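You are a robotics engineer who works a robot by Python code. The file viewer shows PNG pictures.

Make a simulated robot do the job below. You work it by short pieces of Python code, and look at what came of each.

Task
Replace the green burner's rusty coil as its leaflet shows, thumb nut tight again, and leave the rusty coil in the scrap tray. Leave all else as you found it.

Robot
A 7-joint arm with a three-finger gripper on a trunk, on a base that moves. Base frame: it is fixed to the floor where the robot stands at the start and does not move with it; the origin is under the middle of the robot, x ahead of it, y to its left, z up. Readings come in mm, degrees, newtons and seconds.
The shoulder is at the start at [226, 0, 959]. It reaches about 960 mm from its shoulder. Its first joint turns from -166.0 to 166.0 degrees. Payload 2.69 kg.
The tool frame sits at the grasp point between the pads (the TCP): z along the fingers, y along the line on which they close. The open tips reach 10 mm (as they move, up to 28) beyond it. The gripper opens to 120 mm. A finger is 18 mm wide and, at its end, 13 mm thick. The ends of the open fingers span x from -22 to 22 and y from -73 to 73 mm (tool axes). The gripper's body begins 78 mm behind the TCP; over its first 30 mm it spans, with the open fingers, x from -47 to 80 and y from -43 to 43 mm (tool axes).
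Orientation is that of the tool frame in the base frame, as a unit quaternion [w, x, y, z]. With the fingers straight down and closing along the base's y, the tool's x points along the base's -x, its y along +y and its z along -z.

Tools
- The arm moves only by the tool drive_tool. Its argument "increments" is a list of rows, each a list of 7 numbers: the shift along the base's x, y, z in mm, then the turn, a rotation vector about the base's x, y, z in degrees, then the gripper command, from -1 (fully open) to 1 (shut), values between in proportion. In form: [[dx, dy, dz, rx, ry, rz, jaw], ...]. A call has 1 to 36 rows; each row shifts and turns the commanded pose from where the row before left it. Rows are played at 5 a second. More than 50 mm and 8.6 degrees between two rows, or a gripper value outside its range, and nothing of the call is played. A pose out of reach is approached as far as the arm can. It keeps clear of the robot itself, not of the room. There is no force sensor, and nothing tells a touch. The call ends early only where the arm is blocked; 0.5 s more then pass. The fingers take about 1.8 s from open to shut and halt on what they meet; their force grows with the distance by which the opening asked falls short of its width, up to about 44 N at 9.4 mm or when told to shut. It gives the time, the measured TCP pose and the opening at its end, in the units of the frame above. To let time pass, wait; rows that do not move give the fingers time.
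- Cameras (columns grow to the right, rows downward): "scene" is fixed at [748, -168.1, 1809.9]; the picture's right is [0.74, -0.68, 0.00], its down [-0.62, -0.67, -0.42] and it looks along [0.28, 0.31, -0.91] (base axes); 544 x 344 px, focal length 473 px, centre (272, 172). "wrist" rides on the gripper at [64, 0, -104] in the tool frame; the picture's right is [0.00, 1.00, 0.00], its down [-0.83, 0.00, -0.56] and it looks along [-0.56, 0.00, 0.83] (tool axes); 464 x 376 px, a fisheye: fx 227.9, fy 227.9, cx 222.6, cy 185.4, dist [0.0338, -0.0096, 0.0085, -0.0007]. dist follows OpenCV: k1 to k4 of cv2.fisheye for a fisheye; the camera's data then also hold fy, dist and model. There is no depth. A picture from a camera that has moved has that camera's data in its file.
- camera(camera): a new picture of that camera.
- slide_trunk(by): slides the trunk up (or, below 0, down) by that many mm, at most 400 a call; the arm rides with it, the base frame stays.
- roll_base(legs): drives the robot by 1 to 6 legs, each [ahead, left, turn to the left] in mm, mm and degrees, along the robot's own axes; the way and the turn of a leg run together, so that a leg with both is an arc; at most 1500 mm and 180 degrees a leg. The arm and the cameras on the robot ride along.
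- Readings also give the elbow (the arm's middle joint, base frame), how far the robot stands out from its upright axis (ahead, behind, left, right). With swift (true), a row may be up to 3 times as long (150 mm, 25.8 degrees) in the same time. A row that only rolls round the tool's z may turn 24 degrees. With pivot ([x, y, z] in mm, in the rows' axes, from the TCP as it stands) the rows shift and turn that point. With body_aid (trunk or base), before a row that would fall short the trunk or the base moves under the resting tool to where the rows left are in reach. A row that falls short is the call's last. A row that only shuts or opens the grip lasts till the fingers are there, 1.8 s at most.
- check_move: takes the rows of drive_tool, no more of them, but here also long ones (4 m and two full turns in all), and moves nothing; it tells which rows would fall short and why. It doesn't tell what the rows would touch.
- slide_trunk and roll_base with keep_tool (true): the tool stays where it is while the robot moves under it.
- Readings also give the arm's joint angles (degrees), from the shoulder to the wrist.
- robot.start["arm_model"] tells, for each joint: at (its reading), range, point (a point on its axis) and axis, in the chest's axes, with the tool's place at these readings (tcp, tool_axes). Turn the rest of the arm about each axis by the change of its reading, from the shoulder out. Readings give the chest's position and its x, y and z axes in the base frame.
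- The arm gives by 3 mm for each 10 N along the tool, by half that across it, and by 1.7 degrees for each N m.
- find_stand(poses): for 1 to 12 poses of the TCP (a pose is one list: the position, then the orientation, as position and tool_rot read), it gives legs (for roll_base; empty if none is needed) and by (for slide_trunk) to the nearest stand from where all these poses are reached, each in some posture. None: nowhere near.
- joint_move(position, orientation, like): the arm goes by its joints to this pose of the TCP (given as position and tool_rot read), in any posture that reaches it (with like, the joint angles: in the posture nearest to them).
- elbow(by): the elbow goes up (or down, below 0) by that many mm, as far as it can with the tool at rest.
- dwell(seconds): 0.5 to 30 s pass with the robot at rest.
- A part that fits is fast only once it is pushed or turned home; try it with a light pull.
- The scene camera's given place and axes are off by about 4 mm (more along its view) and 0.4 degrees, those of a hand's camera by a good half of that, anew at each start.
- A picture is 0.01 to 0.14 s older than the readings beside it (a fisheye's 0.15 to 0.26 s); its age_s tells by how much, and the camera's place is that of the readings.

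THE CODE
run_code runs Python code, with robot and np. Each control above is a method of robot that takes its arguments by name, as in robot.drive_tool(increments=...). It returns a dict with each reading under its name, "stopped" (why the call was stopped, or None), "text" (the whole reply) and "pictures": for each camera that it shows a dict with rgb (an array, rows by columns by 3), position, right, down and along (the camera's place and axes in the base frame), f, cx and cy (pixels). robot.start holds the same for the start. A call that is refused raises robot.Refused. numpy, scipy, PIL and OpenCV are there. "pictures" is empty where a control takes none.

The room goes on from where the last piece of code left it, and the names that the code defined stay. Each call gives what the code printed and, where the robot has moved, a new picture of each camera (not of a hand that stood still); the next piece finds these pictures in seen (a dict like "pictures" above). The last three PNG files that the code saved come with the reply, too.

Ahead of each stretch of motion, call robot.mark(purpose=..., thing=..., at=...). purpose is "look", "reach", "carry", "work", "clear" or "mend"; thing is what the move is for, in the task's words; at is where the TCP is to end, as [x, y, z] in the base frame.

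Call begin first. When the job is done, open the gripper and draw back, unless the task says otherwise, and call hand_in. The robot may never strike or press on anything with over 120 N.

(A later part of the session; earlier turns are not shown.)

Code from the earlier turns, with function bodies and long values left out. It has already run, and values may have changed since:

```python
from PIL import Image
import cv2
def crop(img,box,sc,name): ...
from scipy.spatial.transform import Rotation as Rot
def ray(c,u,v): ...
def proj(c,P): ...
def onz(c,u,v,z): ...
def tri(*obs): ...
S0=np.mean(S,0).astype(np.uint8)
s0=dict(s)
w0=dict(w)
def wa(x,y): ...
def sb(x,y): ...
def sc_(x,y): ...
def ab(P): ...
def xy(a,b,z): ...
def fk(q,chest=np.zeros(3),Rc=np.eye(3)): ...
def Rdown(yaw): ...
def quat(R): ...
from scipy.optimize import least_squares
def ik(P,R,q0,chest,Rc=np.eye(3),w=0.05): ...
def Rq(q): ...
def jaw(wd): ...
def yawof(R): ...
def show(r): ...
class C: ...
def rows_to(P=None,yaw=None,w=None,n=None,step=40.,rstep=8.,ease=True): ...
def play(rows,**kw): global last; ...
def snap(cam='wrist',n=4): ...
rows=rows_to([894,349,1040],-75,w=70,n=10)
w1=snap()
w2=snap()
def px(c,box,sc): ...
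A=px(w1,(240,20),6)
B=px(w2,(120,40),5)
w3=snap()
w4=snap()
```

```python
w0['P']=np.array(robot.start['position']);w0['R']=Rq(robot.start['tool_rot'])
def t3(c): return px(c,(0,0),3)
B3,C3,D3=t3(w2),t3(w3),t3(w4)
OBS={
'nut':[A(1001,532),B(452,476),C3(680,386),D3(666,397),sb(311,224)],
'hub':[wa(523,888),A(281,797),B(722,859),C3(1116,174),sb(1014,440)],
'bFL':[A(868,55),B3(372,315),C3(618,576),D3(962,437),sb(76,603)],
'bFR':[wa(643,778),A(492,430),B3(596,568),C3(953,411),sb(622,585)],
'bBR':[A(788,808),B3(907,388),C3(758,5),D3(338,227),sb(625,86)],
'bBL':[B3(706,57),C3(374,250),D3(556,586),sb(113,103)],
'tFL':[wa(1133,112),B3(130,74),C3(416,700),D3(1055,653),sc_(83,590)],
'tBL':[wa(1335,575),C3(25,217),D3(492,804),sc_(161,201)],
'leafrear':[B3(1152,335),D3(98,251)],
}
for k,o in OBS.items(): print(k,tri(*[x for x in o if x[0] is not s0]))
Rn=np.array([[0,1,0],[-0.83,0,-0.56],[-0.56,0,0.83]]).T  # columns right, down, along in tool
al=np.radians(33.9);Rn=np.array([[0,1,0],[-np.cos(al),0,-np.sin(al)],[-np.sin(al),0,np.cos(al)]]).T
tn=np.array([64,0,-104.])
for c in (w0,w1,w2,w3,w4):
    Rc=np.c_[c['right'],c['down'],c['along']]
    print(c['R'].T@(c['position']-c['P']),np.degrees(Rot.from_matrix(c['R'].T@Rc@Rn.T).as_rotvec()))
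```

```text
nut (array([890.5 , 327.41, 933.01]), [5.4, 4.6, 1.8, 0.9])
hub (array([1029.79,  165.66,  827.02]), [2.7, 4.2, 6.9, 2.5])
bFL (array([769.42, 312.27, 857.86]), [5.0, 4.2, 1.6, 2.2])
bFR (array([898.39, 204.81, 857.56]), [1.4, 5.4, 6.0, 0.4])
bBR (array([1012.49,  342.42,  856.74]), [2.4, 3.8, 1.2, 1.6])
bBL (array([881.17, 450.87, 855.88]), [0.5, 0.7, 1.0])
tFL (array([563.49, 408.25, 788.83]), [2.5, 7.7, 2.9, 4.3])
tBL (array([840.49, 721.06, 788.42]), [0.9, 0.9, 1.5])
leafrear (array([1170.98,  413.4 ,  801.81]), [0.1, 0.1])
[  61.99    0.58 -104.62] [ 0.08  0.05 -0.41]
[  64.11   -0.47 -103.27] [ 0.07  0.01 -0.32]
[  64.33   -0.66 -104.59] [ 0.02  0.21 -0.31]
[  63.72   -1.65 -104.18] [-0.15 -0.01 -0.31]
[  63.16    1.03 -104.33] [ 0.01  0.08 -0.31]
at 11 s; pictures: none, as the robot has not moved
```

```python
Rg=Rot.from_rotvec(np.radians([0.0,0.07,-0.32])).as_matrix()@Rn
def toolpose(c):
    # mean of tool reading and the one implied by the camera's reported pose
    Rc=np.c_[c['right'],c['down'],c['along']];U,_,Vt=np.linalg.svd(Rc);Rc=U@Vt
    R2=Rc@Rg.T;P2=c['position']-R2@tn
    R=Rot.from_matrix([R2,c['R']]).mean().as_matrix()
    return (P2+c['P'])/2,R
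def mk(c,m,d=np.zeros(6)):
    o=dict(c)
    if c.get('model')=='fisheye':
        P,R=toolpose(c);P=P+d[:3];R=Rot.from_rotvec(np.radians(d[3:])).as_matrix()@R
        Rc=R@Rot.from_rotvec(np.radians(m[3:6])).as_matrix()@Rn;o['position']=P+R@(tn+m[:3]);o['Pt']=P;o['Rt']=R
    else:
        Rc=Rot.from_rotvec(np.radians(d[3:])).as_matrix()@np.c_[c['right'],c['down'],c['along']];o['position']=c['position']+d[:3]
    o['right'],o['down'],o['along']=Rc.T
    return o
def BA(OBS,sp=0.6,sr=0.15,spx=0.4,verbose=True):
    cams=[]
    for o in OBS.values():
        for c,u,v in o:
            if not any(c is x for x in cams):cams.append(c)
    idx=lambda c:[i for i,x in enumerate(cams) if x is c][0]
    keys=list(OBS);X0=np.array([tri(*OBS[k])[0] for k in keys]);nc=len(cams)
    def f(x,rep=False):
        m=x[:6];D=x[6:6+6*nc].reshape(-1,6);X=x[6+6*nc:].reshape(-1,3)
        cs=[mk(c,m,d) for c,d in zip(cams,D)]
        res=[m/np.array([3,3,3,.4,.4,.4])]
        for c,d in zip(cams,D):
            res.append(d/(np.array([sp]*3+[sr]*3) if c.get('model')=='fisheye' else np.array([5,5,8,.5,.5,.5])))
        for k,P in zip(keys,X):
            e=[proj(cs[idx(c)],P)[0]-[u,v] for c,u,v in OBS[k]]
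            if rep: print(k,P,ab(P),np.linalg.norm(e,axis=1))
            res+= [np.ravel(e)/spx]
        return np.concatenate(res)
    r=least_squares(f,np.r_[np.zeros(6+6*nc),X0.ravel()],loss='soft_l1',f_scale=2)
    x=r.x
    if verbose:
        f(x,True);cov=np.linalg.inv(r.jac.T@r.jac);print('mount',x[:6],'sd',np.sqrt(np.diag(cov))[:6]);print(x[6:6+6*nc].reshape(-1,6))
    return x[:6],cams,x[6:6+6*nc].reshape(-1,6),dict(zip(keys,x[6+6*nc:].reshape(-1,3)))
M,cams,D,X=BA(OBS)
print(robot.camera(camera='wrist')['text'])
```

```text
nut [889.95 326.34 935.09] [433.94 842.74 935.09] [0.69 0.28 0.12 0.04 0.13]
hub [1030.44  169.78  829.74] [643.35 822.65 829.74] [0.9  0.11 0.53 0.37 0.45]
bFL [770.31 309.46 860.87] [357.33 749.31 860.87] [0.33 0.24 0.46 0.17 0.2 ]
bFR [899.57 205.18 859.77] [523.07 760.09 859.77] [0.63 0.6  0.09 0.25 0.66]
bBR [1010.75  343.13  859.7 ] [511.47 936.89 859.7 ] [0.94 0.35 0.43 0.54 0.19]
bBL [880.7  447.46 861.13] [345.13 925.61 861.13] [0.2  0.29 0.14 0.44]
tFL [563.99 402.75 791.09] [142.33 678.26 791.09] [0.24 0.5  0.6  0.5  0.1 ]
tBL [836.77 720.35 789.21] [ 128.03 1096.68  789.21] [0.3  0.33 0.38 0.36]
leafrear [1174.01  418.83  797.42] [ 580.37 1103.14  797.42] [0.22 0.2 ]
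mount [-0.55  2.27  0.22  0.3  -0.11 -0.86] sd [0.71 0.61 2.84 0.09 0.12 0.19]
[[-1.37 -0.02  0.21  0.08  0.26  0.2 ]
 [ 0.8  -0.44  0.69 -0.11  0.03  1.12]
 [ 0.13  0.44 -0.43  0.   -0.01 -0.15]
 [-0.2   0.25 -0.4   0.03 -0.03 -0.17]
 [ 0.98 -6.09 -0.4  -0.46 -0.25  0.76]
 [ 0.3  -0.15 -0.02 -0.03 -0.12 -0.1 ]]
taken
at 11 s; pictures: none, as the robot has not moved
```

```python
w2['loose']=True
import inspect
def BA(OBS,sp=0.6,sr=0.15,spx=0.4,verbose=True):
    cams=[]
    for o in OBS.values():
        for c,u,v in o:
            if not any(c is x for x in cams):cams.append(c)
    idx=lambda c:[i for i,x in enumerate(cams) if x is c][0]
    keys=list(OBS);X0=np.array([tri(*OBS[k])[0] for k in keys]);nc=len(cams)
    def f(x,rep=False):
        m=x[:6];D=x[6:6+6*nc].reshape(-1,6);X=x[6+6*nc:].reshape(-1,3)
        cs=[mk(c,m,d) for c,d in zip(cams,D)]
        res=[(m-np.array([0,0,0,0,0.07,-0.32]))/np.array([2.5,2.5,2.5,.3,.3,.3])]
        for c,d in zip(cams,D):
            s=(np.array([sp]*3+[sr]*3) if c.get('model')=='fisheye' else np.array([5,5,8,.5,.5,.5]))
            if c.get('loose'): s=s*8
            res.append(d/s)
        for k,P in zip(keys,X):
            e=[proj(cs[idx(c)],P)[0]-[u,v] for c,u,v in OBS[k]]
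            if rep: print(k,P,ab(P),np.linalg.norm(e,axis=1))
            res+= [np.ravel(e)/spx]
        return np.concatenate(res)
    r=least_squares(f,np.r_[np.zeros(6+6*nc),X0.ravel()],loss='soft_l1',f_scale=2)
    x=r.x
    if verbose:
        f(x,True);cov=np.linalg.inv(r.jac.T@r.jac);print('mount',x[:6],'sd',np.sqrt(np.diag(cov))[:6]);print(x[6:6+6*nc].reshape(-1,6))
    return x[:6],cams,x[6:6+6*nc].reshape(-1,6),dict(zip(keys,x[6+6*nc:].reshape(-1,3)))
M,cams,D,X=BA(OBS)
def cal(c):
    for x,d in zip(cams,D):
        if x is c: return mk(c,M,d)
    return mk(c,M)
def circ(Cn,r,n=90,R=np.eye(3)):
    t=np.linspace(0,2*np.pi,n);return np.array(Cn)+np.c_[r*np.cos(t),r*np.sin(t),0*t]@R.T
def over(c,box,sc,curves,name=None,gain=1.):
    im=Image.fromarray(np.clip(255*(c['rgb']/255.)**(1/gain),0,255).astype(np.uint8)).crop(box);im=np.array(im.resize((int(im.width*sc),int(im.height*sc)),Image.BICUBIC))
    cols=[(255,0,0),(0,255,255),(255,0,255),(0,255,0),(0,0,255),(255,128,0)]
    for i,P in enumerate(curves):
        p=(proj(c,P)+0.5-box[:2])*sc
        for q in p: cv2.circle(im,(int(round(q[0])),int(round(q[1]))),1,cols[i%6],-1)
    if name: Image.fromarray(im).save(name)
    return im
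N=X['nut']
cv=[circ(N,15),circ(N-[0,0,12],15),circ(N-[0,0,35],11),circ(N-[0,0,20],62),circ(N-[0,0,35],62)]
over(cal(w1),(350,50,440,150),10,cv,'a.png',1.5)
over(cal(w4),(140,35,305,195),6,cv,'b.png',1.5)
over(cal(s0),(125,115,210,200),11,cv,'c.png',1.5)
```

```text
nut [891.09 326.19 934.83] [434.89 843.4  934.83] [0.64 0.07 0.28 0.19 0.14]
hub [1031.57  168.82  829.26] [644.83 822.71 829.26] [1.09 0.18 0.28 0.31 0.44]
bFL [771.21 309.34 861.14] [358.08 749.83 861.14] [0.44 0.21 0.57 0.15 0.19]
bFR [900.44 204.58 859.64] [524.11 760.24 859.64] [0.57 0.51 0.26 0.26 0.66]
bBR [1012.28  342.79  858.76] [512.83 937.67 858.76] [0.8  0.33 0.4  0.41 0.17]
bBL [881.87 447.71 860.41] [345.82 926.58 860.41] [0.24 0.31 0.11 0.37]
tFL [564.56 402.91 791.69] [142.65 678.76 791.69] [0.19 0.26 0.61 0.3  0.12]
tBL [838.8  719.56 789.72] [ 130.05 1097.47  789.72] [0.31 0.23 0.36 0.27]
leafrear [1177.38  418.95  794.39] [ 582.76 1105.51  794.39] [0.19 0.17]
mount [ 0.83  1.73  0.29  0.2  -0.15 -0.59] sd [0.84 0.77 2.42 0.11 0.13 0.18]
[[-0.92 -0.18  0.23  0.03  0.17  0.17]
 [ 3.42 -1.13  1.51 -0.21  0.31  1.41]
 [ 0.44 -0.35 -0.05 -0.01  0.05 -0.  ]
 [-0.08  0.74 -0.21  0.04 -0.03 -0.05]
 [ 1.12 -5.91  2.04 -0.53 -0.2   0.61]
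 [ 0.35 -0.02 -0.   -0.04 -0.14 -0.06]]
at 11 s; pictures: a.png, b.png, c.png
```

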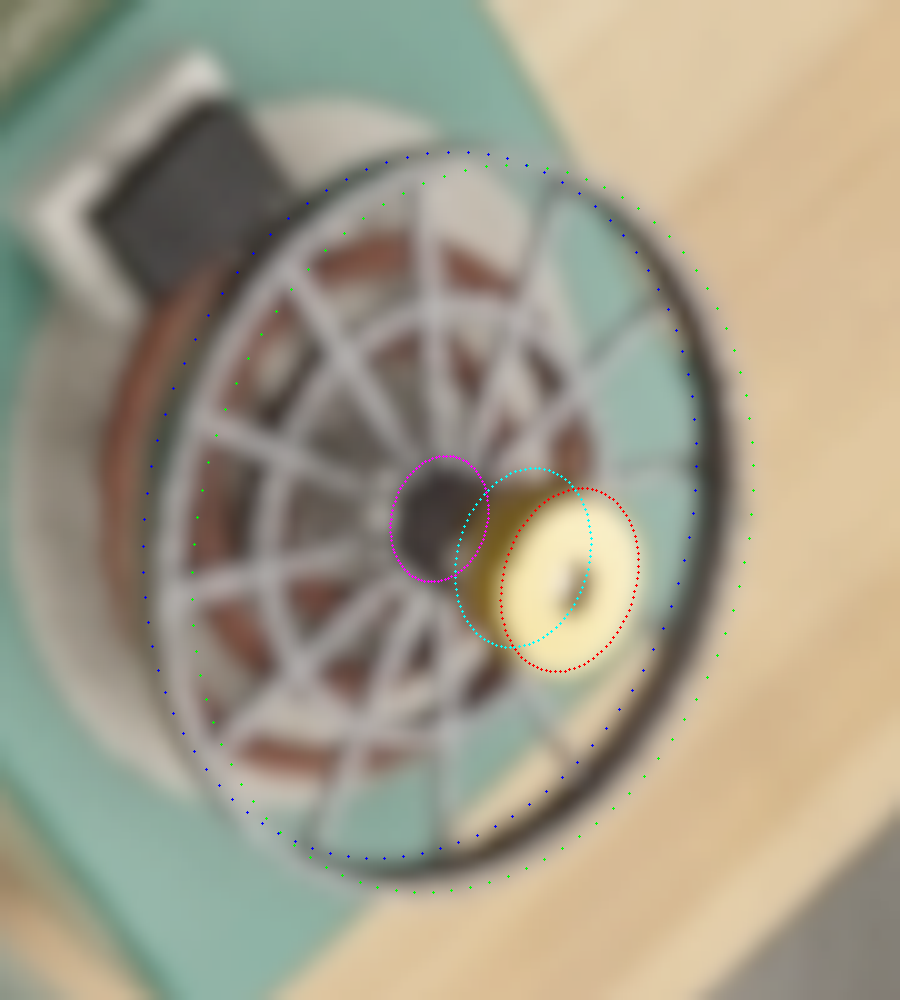

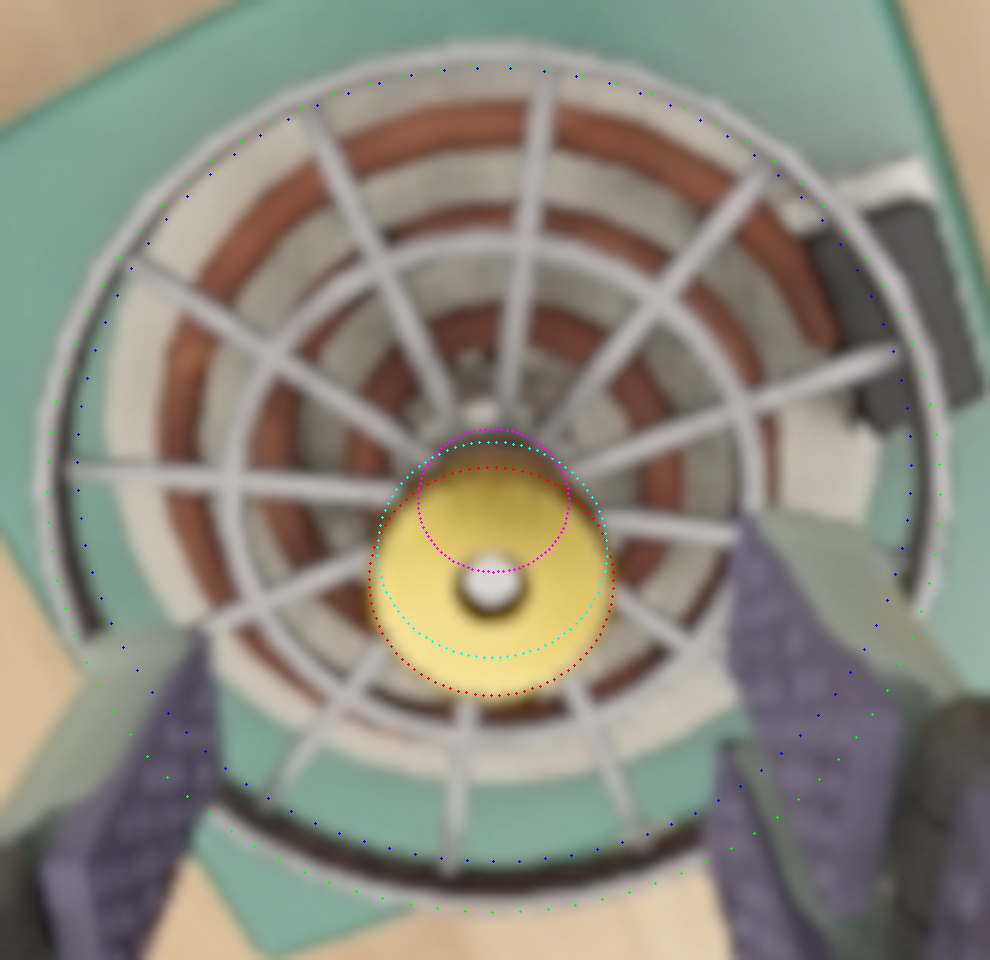

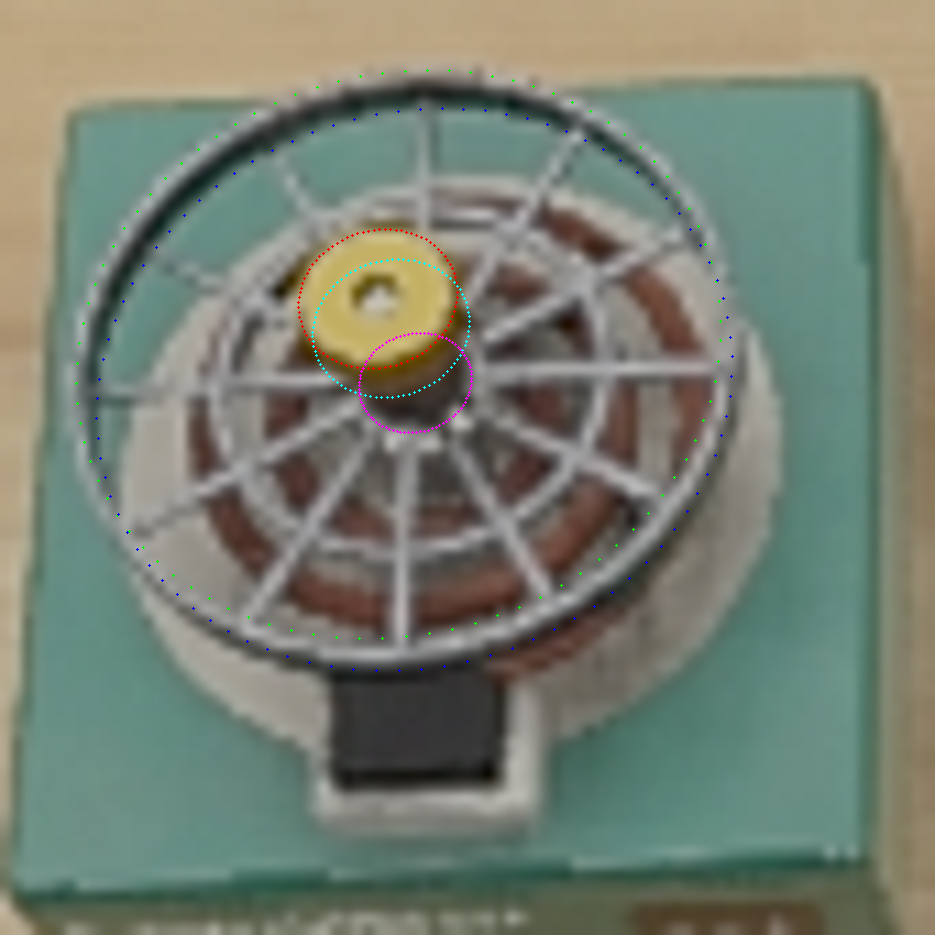

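```python
def toolray(c,u,v):
    k=mk(c,M);o,d=ray(k,u,v);return k['Rt'].T@(o-k['Pt']),k['Rt'].T@d
def onx(o,x):
    p,d=toolray(*o);return p+d*(x-p[0])/d[0]
def ony(o,y):
    p,d=toolray(*o);return p+d*(y-p[1])/d[1]
E=px(w4,(140,35),6)
for o,x,y in [(E(205,630),9,-27),(E(745,512),22,27),(E(222,775),-9,-27),(E(730,675),4,27),(E(725,745),-4,27),(E(705,830),-22,27)]:
    print(onx(o,x),ony(o,y))
for o,x,y in [(B(213,508),9,-35),(B(785,413),22,35)]:
    print(onx(o,x),ony(o,y))
for o,x,y in [(wa(825,218),22,60),((w0,117,153),9,-60)]:
    print(onx(o,x),ony(o,y))
```

```text
[  9.   -29.66  31.11] [ 13.74 -27.    19.67]
[22.   27.41 33.5 ] [22.69 27.   31.29]
[ -9.   -29.45  31.48] [ -3.19 -27.    20.84]
[ 4.   27.07 31.57] [ 4.16 27.   31.21]
[-4.   27.08 30.4 ] [-3.79 27.   29.98]
[-22.    27.91  42.12] [-18.98  27.    37.05]
[  9.   -36.83  28.78] [ 11.65 -35.    22.49]
[22.   34.95 30.04] [21.94 35.   30.23]
[22.   61.25 15.33] [22.9  60.   12.84]
[  9.   -61.7   12.58] [ 10.49 -60.     9.47]
at 11 s; pictures: none, as the robot has not moved
```

```python
def hold(n=1): return [[0.,0.,0.,0.,0.,0.,jaw(C.w)] for i in range(n)]
r=play(rows_to([891.2,326.0,953.5],-245,w=46,n=4)+hold(1))
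w5=snap()
over(mk(w5,M),(150,100,300,240),7,[circ(N,15),circ(N-[0,0,12],15)],'a.png',1.5)
```

```text
t 12.8 pos [891.6, 326.7, 952.4] yaw 114.8 tilt [-0.03 -0.25] w 46.0 q [11.6, 116.6, -74.2, 105.2, -60.0, 96.9, 164.5] stopped None
   cmd [891.2 326.  953.5] -245 err [ 0.4  0.7 -1.1]
at 13 s; pictures: scene, wrist, a.png
```

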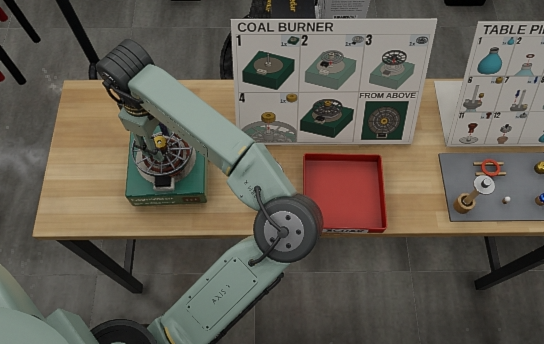

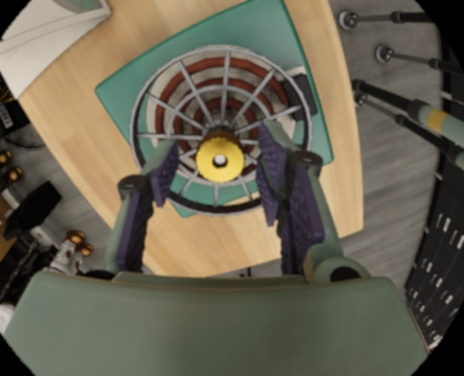

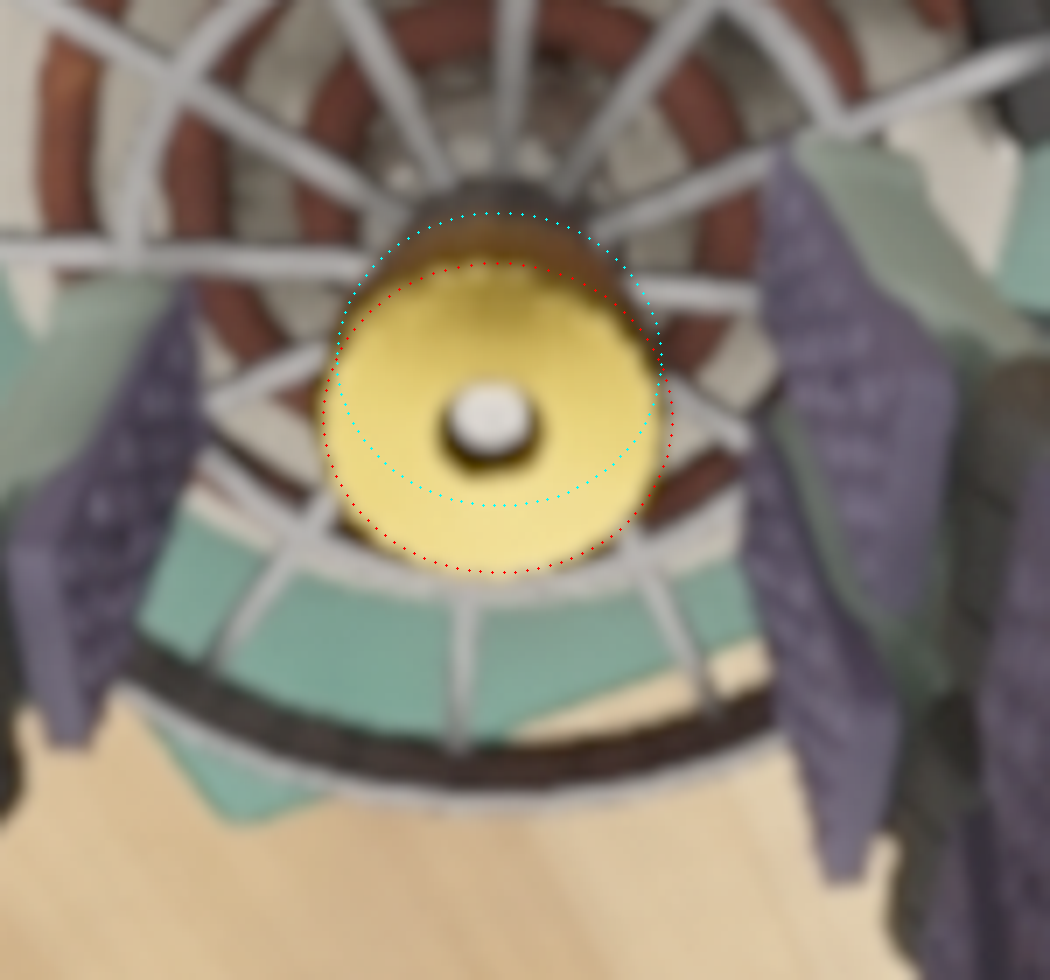

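```python
F=px(w5,(150,100),7)
fing=[(F(193,283),9,-1),(F(203,447),-9,-1),(F(772,148),22,1),(F(758,345),4,1),(F(752,420),-4,1),(F(742,555),-22,1)]
for o,x,sg in fing: print(onx(o,x),ony(o,sg*23))
G3=t3(w5)
OBS['nut'].append(F(491,424))
crop(w5['rgb'],(0,0,464,290),3,'a.png')
print(toolpose(w5)[0])
```

```text
[  9.   -27.27  30.31] [ 17.22 -23.    10.57]
[ -9.   -28.13  31.92] [  3.69 -23.     8.61]
[22.   24.65 31.48] [25.08 23.   21.75]
[ 4.   24.43 28.63] [ 7.84 23.   20.27]
[-4.   24.61 29.09] [ 0.85 23.   19.73]
[-22.    25.77  33.73] [-11.98  23.    17.88]
[891.35 327.41 952.58]
at 13 s; pictures: a.png
```

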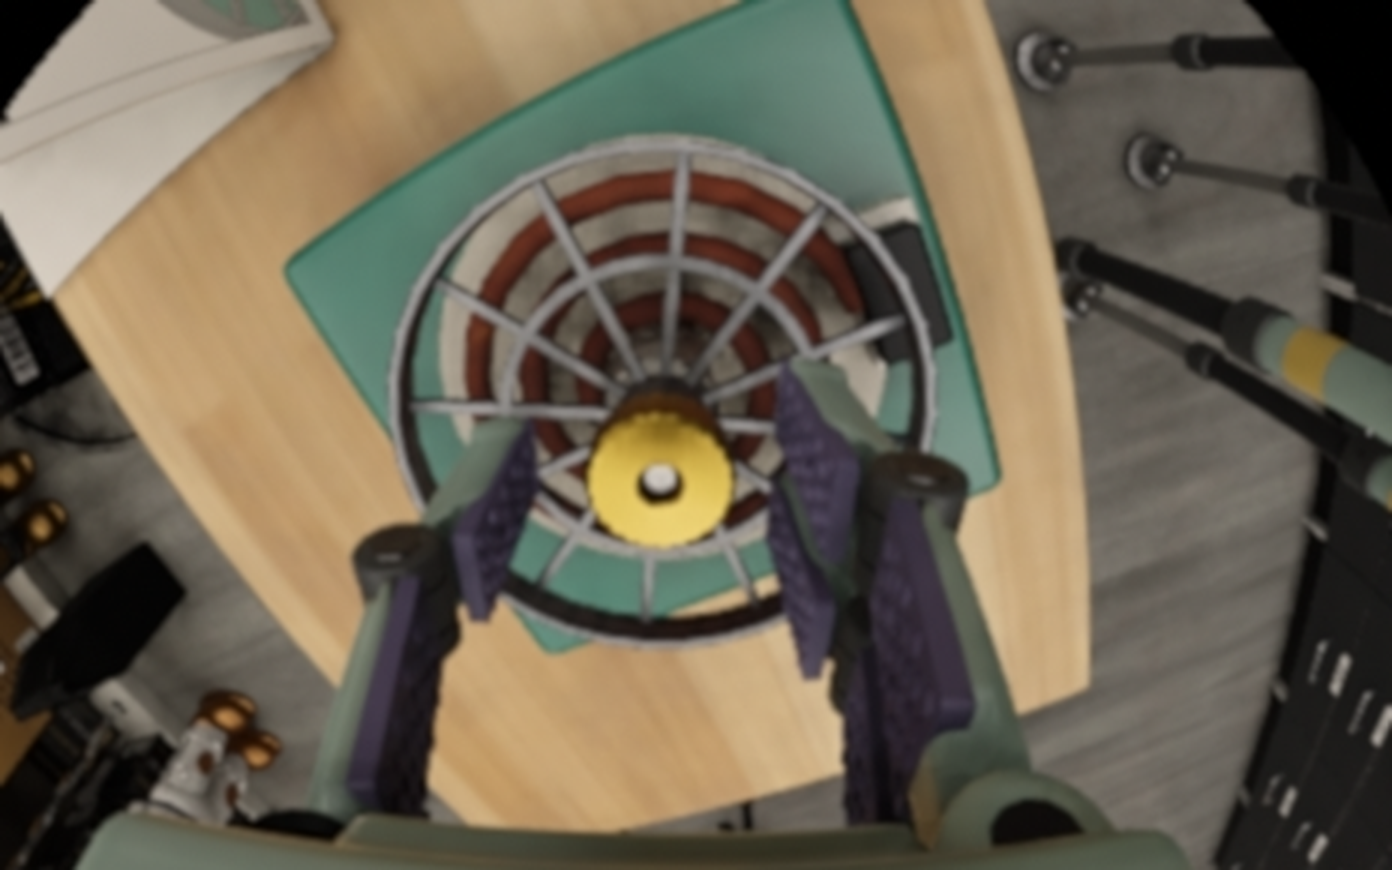

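```python
OBS['bBR'].append(G3(284,269));OBS['bBL'].append(G3(553,656));OBS['bFL'].append(G3(1002,484));OBS['tFL'].append(G3(1092,688));OBS['leafrear'].append(G3(52,298))
FING=[fing[:5],[(E(205,630),9,-1),(E(745,512),22,1),(E(222,775),-9,-1),(E(730,675),4,1),(E(725,745),-4,1)]]
def camtool(c,m):
    o=dict(c);Rc=Rot.from_rotvec(np.radians(m[3:6])).as_matrix()@Rn;o['position']=tn+m[:3];o['right'],o['down'],o['along']=Rc.T;return o
def BA(OBS,sp=0.6,sr=0.15,spx=0.4,verbose=True):
    cams=[]
    for o in OBS.values():
        for c,u,v in o:
            if not any(c is x for x in cams):cams.append(c)
    idx=lambda c:[i for i,x in enumerate(cams) if x is c][0]
    keys=list(OBS);X0=np.array([tri(*OBS[k])[0] for k in keys]);nc=len(cams);nf=len(FING)
    TP=[toolpose(c) if c.get('model')=='fisheye' else None for c in cams]
    def f(x,rep=False):
        m=x[:6];D=x[6:6+6*nc].reshape(-1,6);X=x[6+6*nc:-2*nf].reshape(-1,3);FF=x[-2*nf:].reshape(-1,2)
        cs=[mk(c,m,d) for c,d in zip(cams,D)]
        res=[(m-np.array([0,0,0,0,0.07,-0.32]))/np.array([2.5,2.5,2.5,.3,.3,.3])]
        for c,d in zip(cams,D):
            s=(np.array([sp]*3+[sr]*3) if c.get('model')=='fisheye' else np.array([5,5,8,.5,.5,.5]))
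            if c.get('loose'): s=s*8
            res.append(d/s)
        ct=camtool(w0,m)
        for fo,(h,t) in zip(FING,FF):
            e=[proj(ct,[x_,sg*h,t])[0]-o[1:] for o,x_,sg in fo];res+=[np.ravel(e)/0.7,[(t-27.5)/1.]]
            if rep: print('finger',h,t,np.linalg.norm(e,axis=1))
        for k,P in zip(keys,X):
            e=[proj(cs[idx(c)],P)[0]-[u,v] for c,u,v in OBS[k]]
            if rep: print(k,P,ab(P),np.linalg.norm(e,axis=1))
            res+= [np.ravel(e)/spx]
        return np.concatenate(res)
    r=least_squares(f,np.r_[np.zeros(6+6*nc),X0.ravel(),[25,28]*nf],loss='soft_l1',f_scale=2)
    x=r.x
    if verbose:
        f(x,True);cov=np.linalg.inv(r.jac.T@r.jac);print('mount',x[:6],'sd',np.sqrt(np.diag(cov))[:6]);print(x[6:6+6*nc].reshape(-1,6))
    return x[:6],cams,x[6:6+6*nc].reshape(-1,6),dict(zip(keys,x[6+6*nc:-2*nf].reshape(-1,3)))
M,cams,D,X=BA(OBS)
k=cal(w5);print('nut in tool',k['Rt'].T@(X['nut']-k['Pt']),k['Pt'])
w5b=snap();print(np.abs(w5b['rgb'].astype(float)-w5['rgb']).mean(),np.abs(w5b['rgb'].astype(float)-w5['rgb']).max())
```

```text
finger 25.69281648007116 27.11519363899897 [0.17 1.53 0.57 1.01 0.63]
finger 27.960642663847384 28.10405531563714 [0.28 0.76 0.42 0.25 0.48]
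nut [890.53 325.45 937.76] [434.98 842.48 937.76] [0.72 0.09 0.09 0.25 0.14 0.05]
hub [1030.35  169.28  832.42] [643.62 822.22 832.42] [1.09 0.12 0.29 0.31 0.4 ]
bFL [771.42 308.89 864.45] [358.54 749.64 864.45] [0.48 0.3  0.42 0.25 0.24 0.33]
bFR [899.96 204.73 862.77] [523.66 760.02 862.77] [0.69 0.56 0.22 0.25 0.72]
bBR [1011.07  342.07  862.09] [512.43 936.32 862.09] [0.87 0.45 0.37 0.34 0.15 0.38]
bBL [881.13 446.42 863.48] [346.16 925.13 863.48] [0.18 0.38 0.09 0.44 0.17]
tFL [565.3  401.65 795.34] [144.05 678.34 795.34] [0.25 0.26 0.65 0.14 0.18 0.39]
tBL [838.01 717.42 793.01] [ 130.93 1095.37  793.01] [0.26 0.28 0.36 0.28]
leafrear [1174.81  418.15  798.23] [ 581.41 1103.19  798.23] [0.21 0.2  0.06]
mount [-0.    3.11 -1.12  0.27 -0.13 -0.65] sd [0.59 0.34 1.21 0.1  0.12 0.16]
[[-1.24 -0.15  0.22  0.04  0.24  0.19]
 [ 1.51 -2.12  1.8  -0.11  0.27  1.41]
 [-0.    0.03  0.17  0.    0.09 -0.01]
 [ 0.52  0.33  0.06  0.05  0.01 -0.06]
 [ 2.12 -4.62  0.49 -0.5  -0.18  0.67]
 [-0.09 -0.04 -0.56 -0.04 -0.09  0.04]
 [ 0.46 -0.07  0.04 -0.02 -0.2  -0.11]]
nut in tool [ 1.38  1.47 14.26] [891.25 327.37 952.02]
2.1384583639031547 7.0
at 13 s; pictures: none, as the robot has not moved
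```

```python
def grip(wd,n=1):
    C.w=wd;return [[0.,0.,0.,0.,0.,0.,jaw(wd)] for i in range(n)]
def go(P=None,yaw=None,w=None,n=None,**k):
    if w is not None: C.w=w
    return rows_to(P,yaw,None,n,**k)
r=play(go(C.P+[-0.7,-1.8,2.4],n=1,w=38)+grip(0)+hold(1))
w6=snap()
robot.mark(purpose='work',thing='thumb nut',at=[890.5,325.5,956])
r=play(go(C.P+[0,0,0.2],C.yaw+45,n=4)+hold(1))
w7=snap()
N=X['nut'];BQ=np.array([X[k] for k in ('bFL','bFR','bBR','bBL')])
def poly(Q,n=25): return np.concatenate([np.linspace(Q[i],Q[(i+1)%len(Q)],n) for i in range(len(Q))])
def nutview(c,name,dz=0): over(mk(c,M),(70,0,370,240),4,[circ(N+[0,0,dz],15),poly(BQ)],name,1.3)
nutview(w6,'a.png');nutview(w7,'b.png')
```

```text
t 14.1 pos [890.6, 323.0, 954.9] yaw 115.0 tilt [ 0.13 -0.22] w 29.2 q [12.1, 116.7, -73.8, 105.4, -59.8, 97.1, 164.3] stopped None
   cmd [890.5 324.2 955.9] -245 err [ 0.1 -1.2 -1. ]
t 15.3 pos [890.8, 324.6, 955.4] yaw 160.0 tilt [ 0. -0.] w 29.2 q [9.6, 110.0, -69.4, 105.3, -64.6, 103.3, 122.5] stopped None
   cmd [890.5 324.2 956.1] -200 err [ 0.3  0.4 -0.7]
at 15 s; pictures: scene, wrist, a.png, b.png
```

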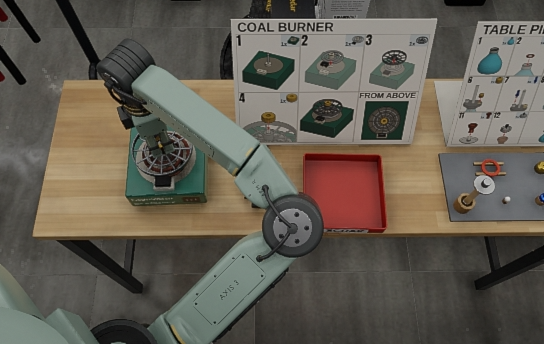

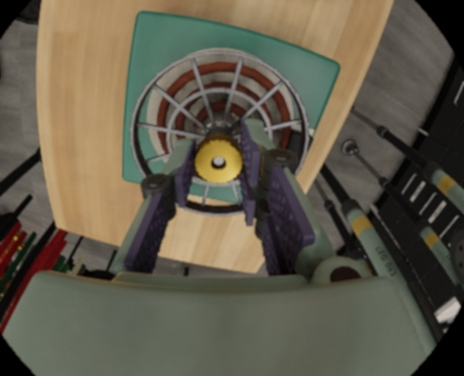

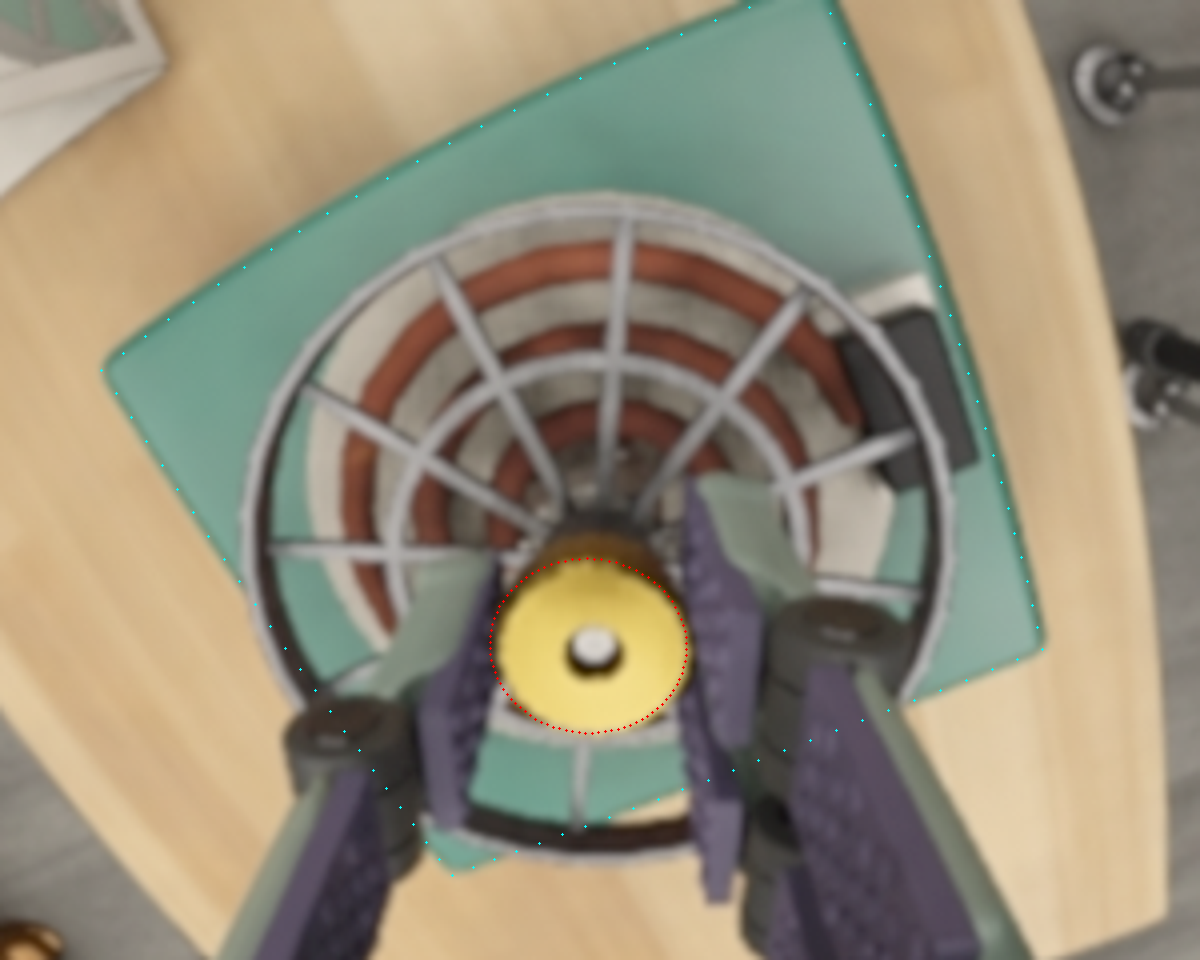

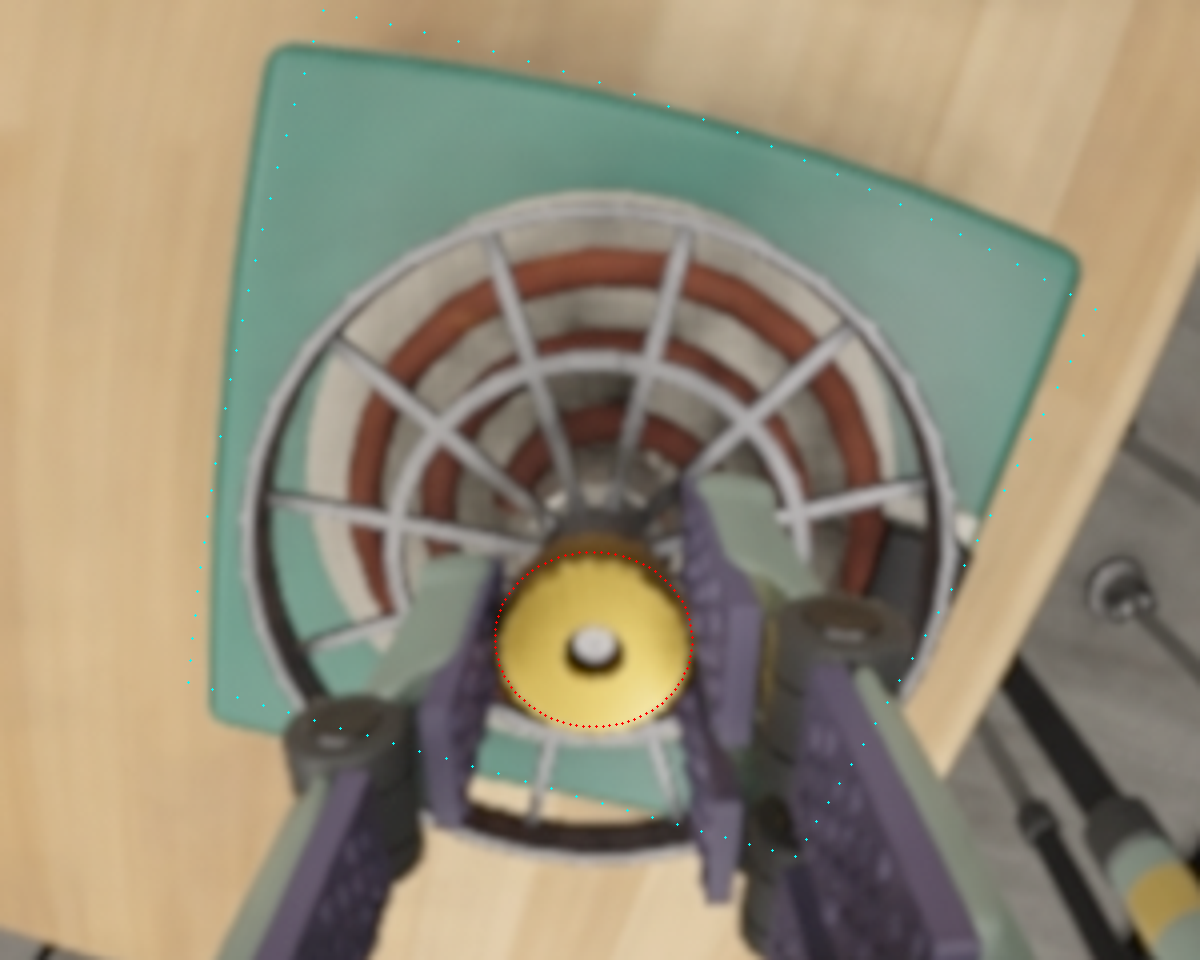

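```python
s1=snap('scene')
TQ=np.array([X['tFL'],X['tBL']]);fe=np.linspace(X['tFL'],X['tFL']+600*(BQ[1]-BQ[0])/np.linalg.norm(BQ[1]-BQ[0]),2)
w8=snap()
print(w7['age_s'],w8['age_s'])
over(mk(w8,M),(0,0,464,290),3,[circ(N,15),poly(BQ),np.linspace(TQ[0],TQ[1],60)],'a.png',1.3)
a=Image.fromarray(np.hstack([S0[110:215,115:220],s1['rgb'][110:215,115:220]])).resize((1260,630),Image.BICUBIC);a.save('b.png')
```

```text
0.229 0.229
at 15 s; pictures: a.png, b.png
```

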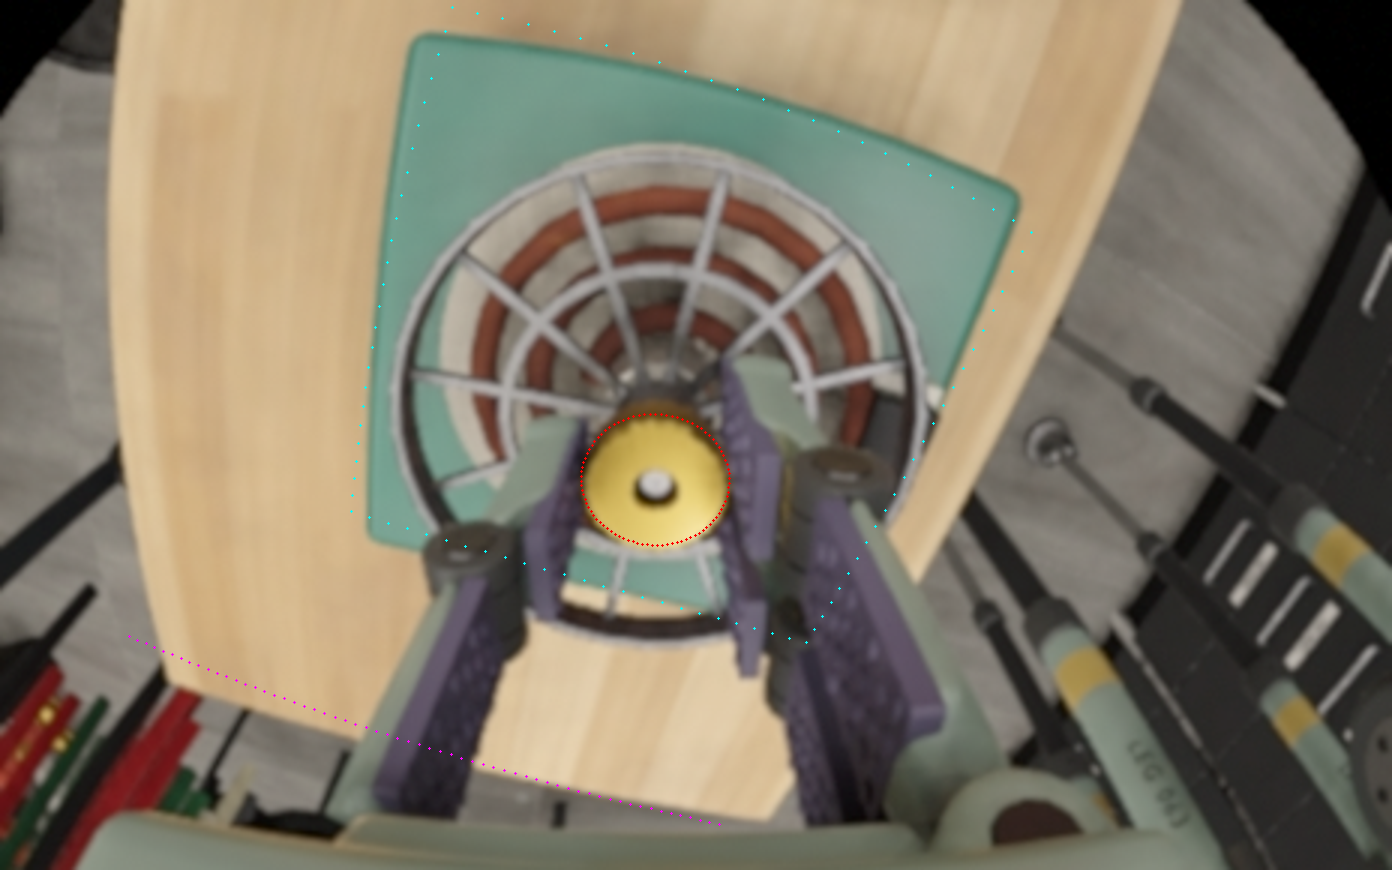

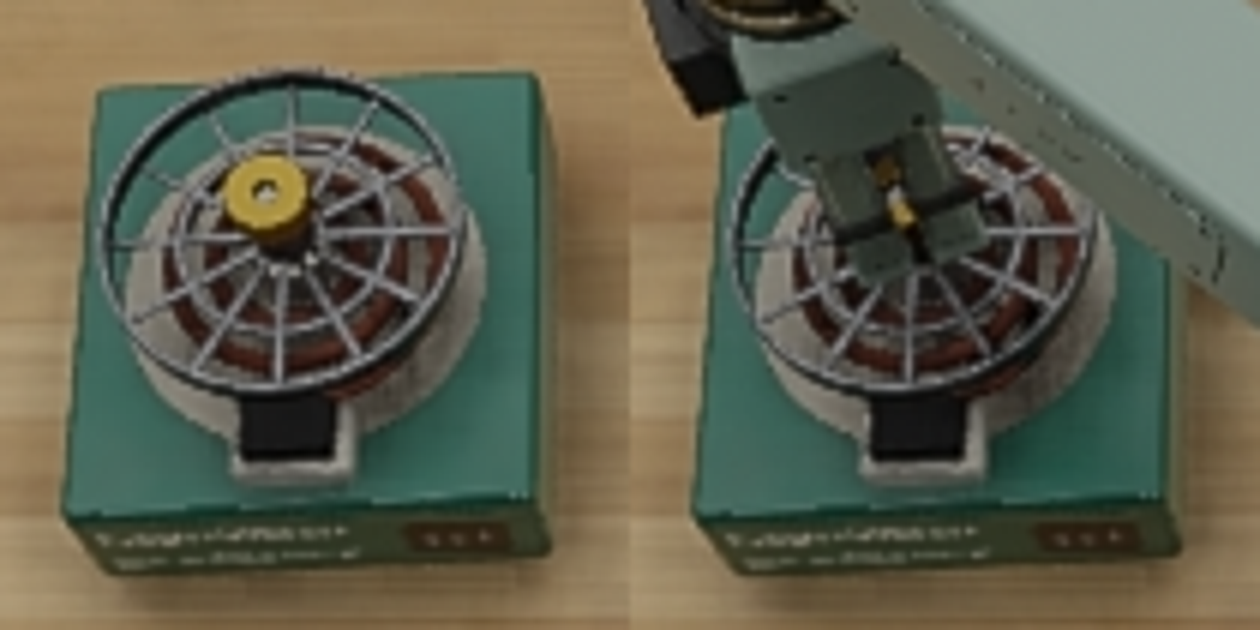

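```python
rows=go(C.P+[0,0.4,1.6],80,n=16)
print(robot.check_move(increments=rows)['text'])
r=play(rows+hold(3))
w9=snap()
nutview(w9,'a.png')
def nutzoom(cs,name,box=(185,125,255,195),sc=9):
    Image.fromarray(np.hstack([np.array(Image.fromarray(c['rgb']).crop(box).resize(((box[2]-box[0])*sc,(box[3]-box[1])*sc),Image.BICUBIC)) for c in cs])).save(name)
nutzoom([w6,w9],'b.png')
```

```text
every row is in reach
t 19.1 pos [889.9, 324.4, 956.1] yaw 80.2 tilt [-0.1  -0.24] w 28.7 q [8.0, 106.0, -66.6, 105.4, -67.2, 107.2, -155.8] stopped None
   cmd [890.5 324.6 957.7] 80 err [-0.6 -0.2 -1.6]
at 19 s; pictures: scene, wrist, a.png, b.png
```

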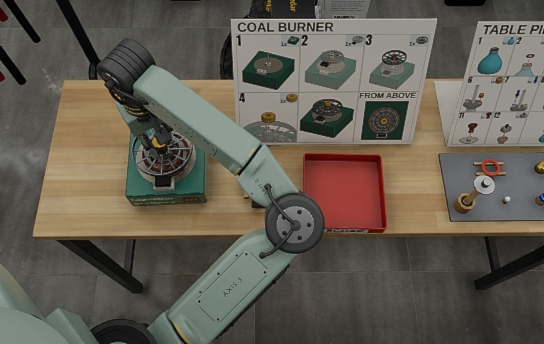

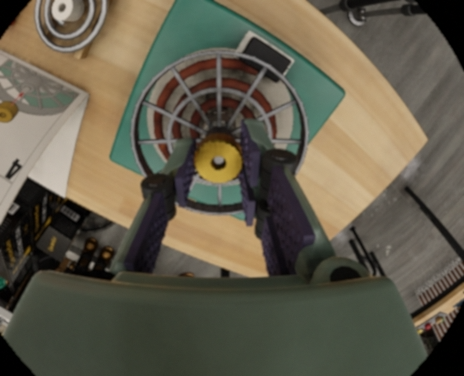

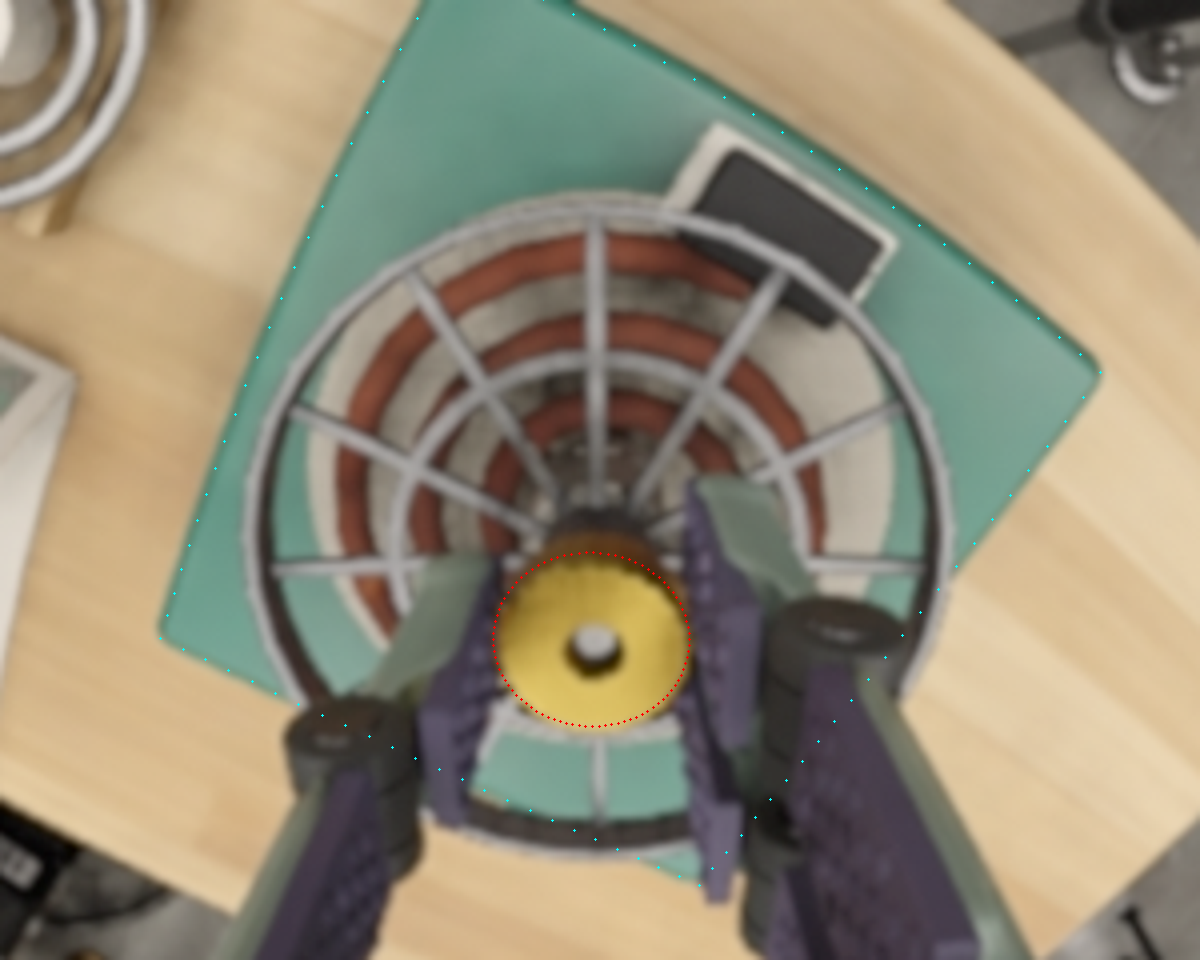

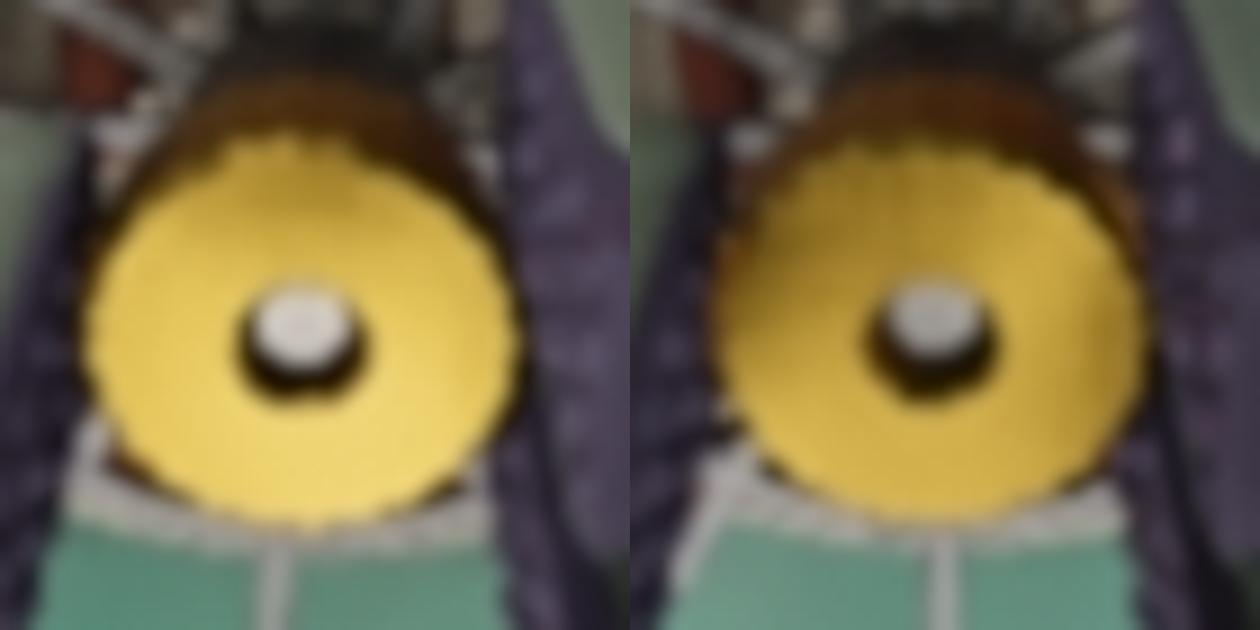

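```python
r=play(go(C.P+[0,0,2.5],n=1)+hold(3))
w10=snap()
nutzoom([w9,w10],'b.png');print(toolpose(w9)[0],toolpose(w10)[0])
```

```text
t 20.0 pos [890.0, 324.5, 956.1] yaw 80.2 tilt [-0.1  -0.24] w 28.7 q [8.0, 106.0, -66.6, 105.4, -67.2, 107.3, -155.8] stopped None
   cmd [890.5 324.6 960.2] 80 err [-0.5 -0.1 -4.1]
[890.35 324.56 956.15] [890.43 324.59 956.15]
at 20 s; pictures: scene, wrist, b.png
```

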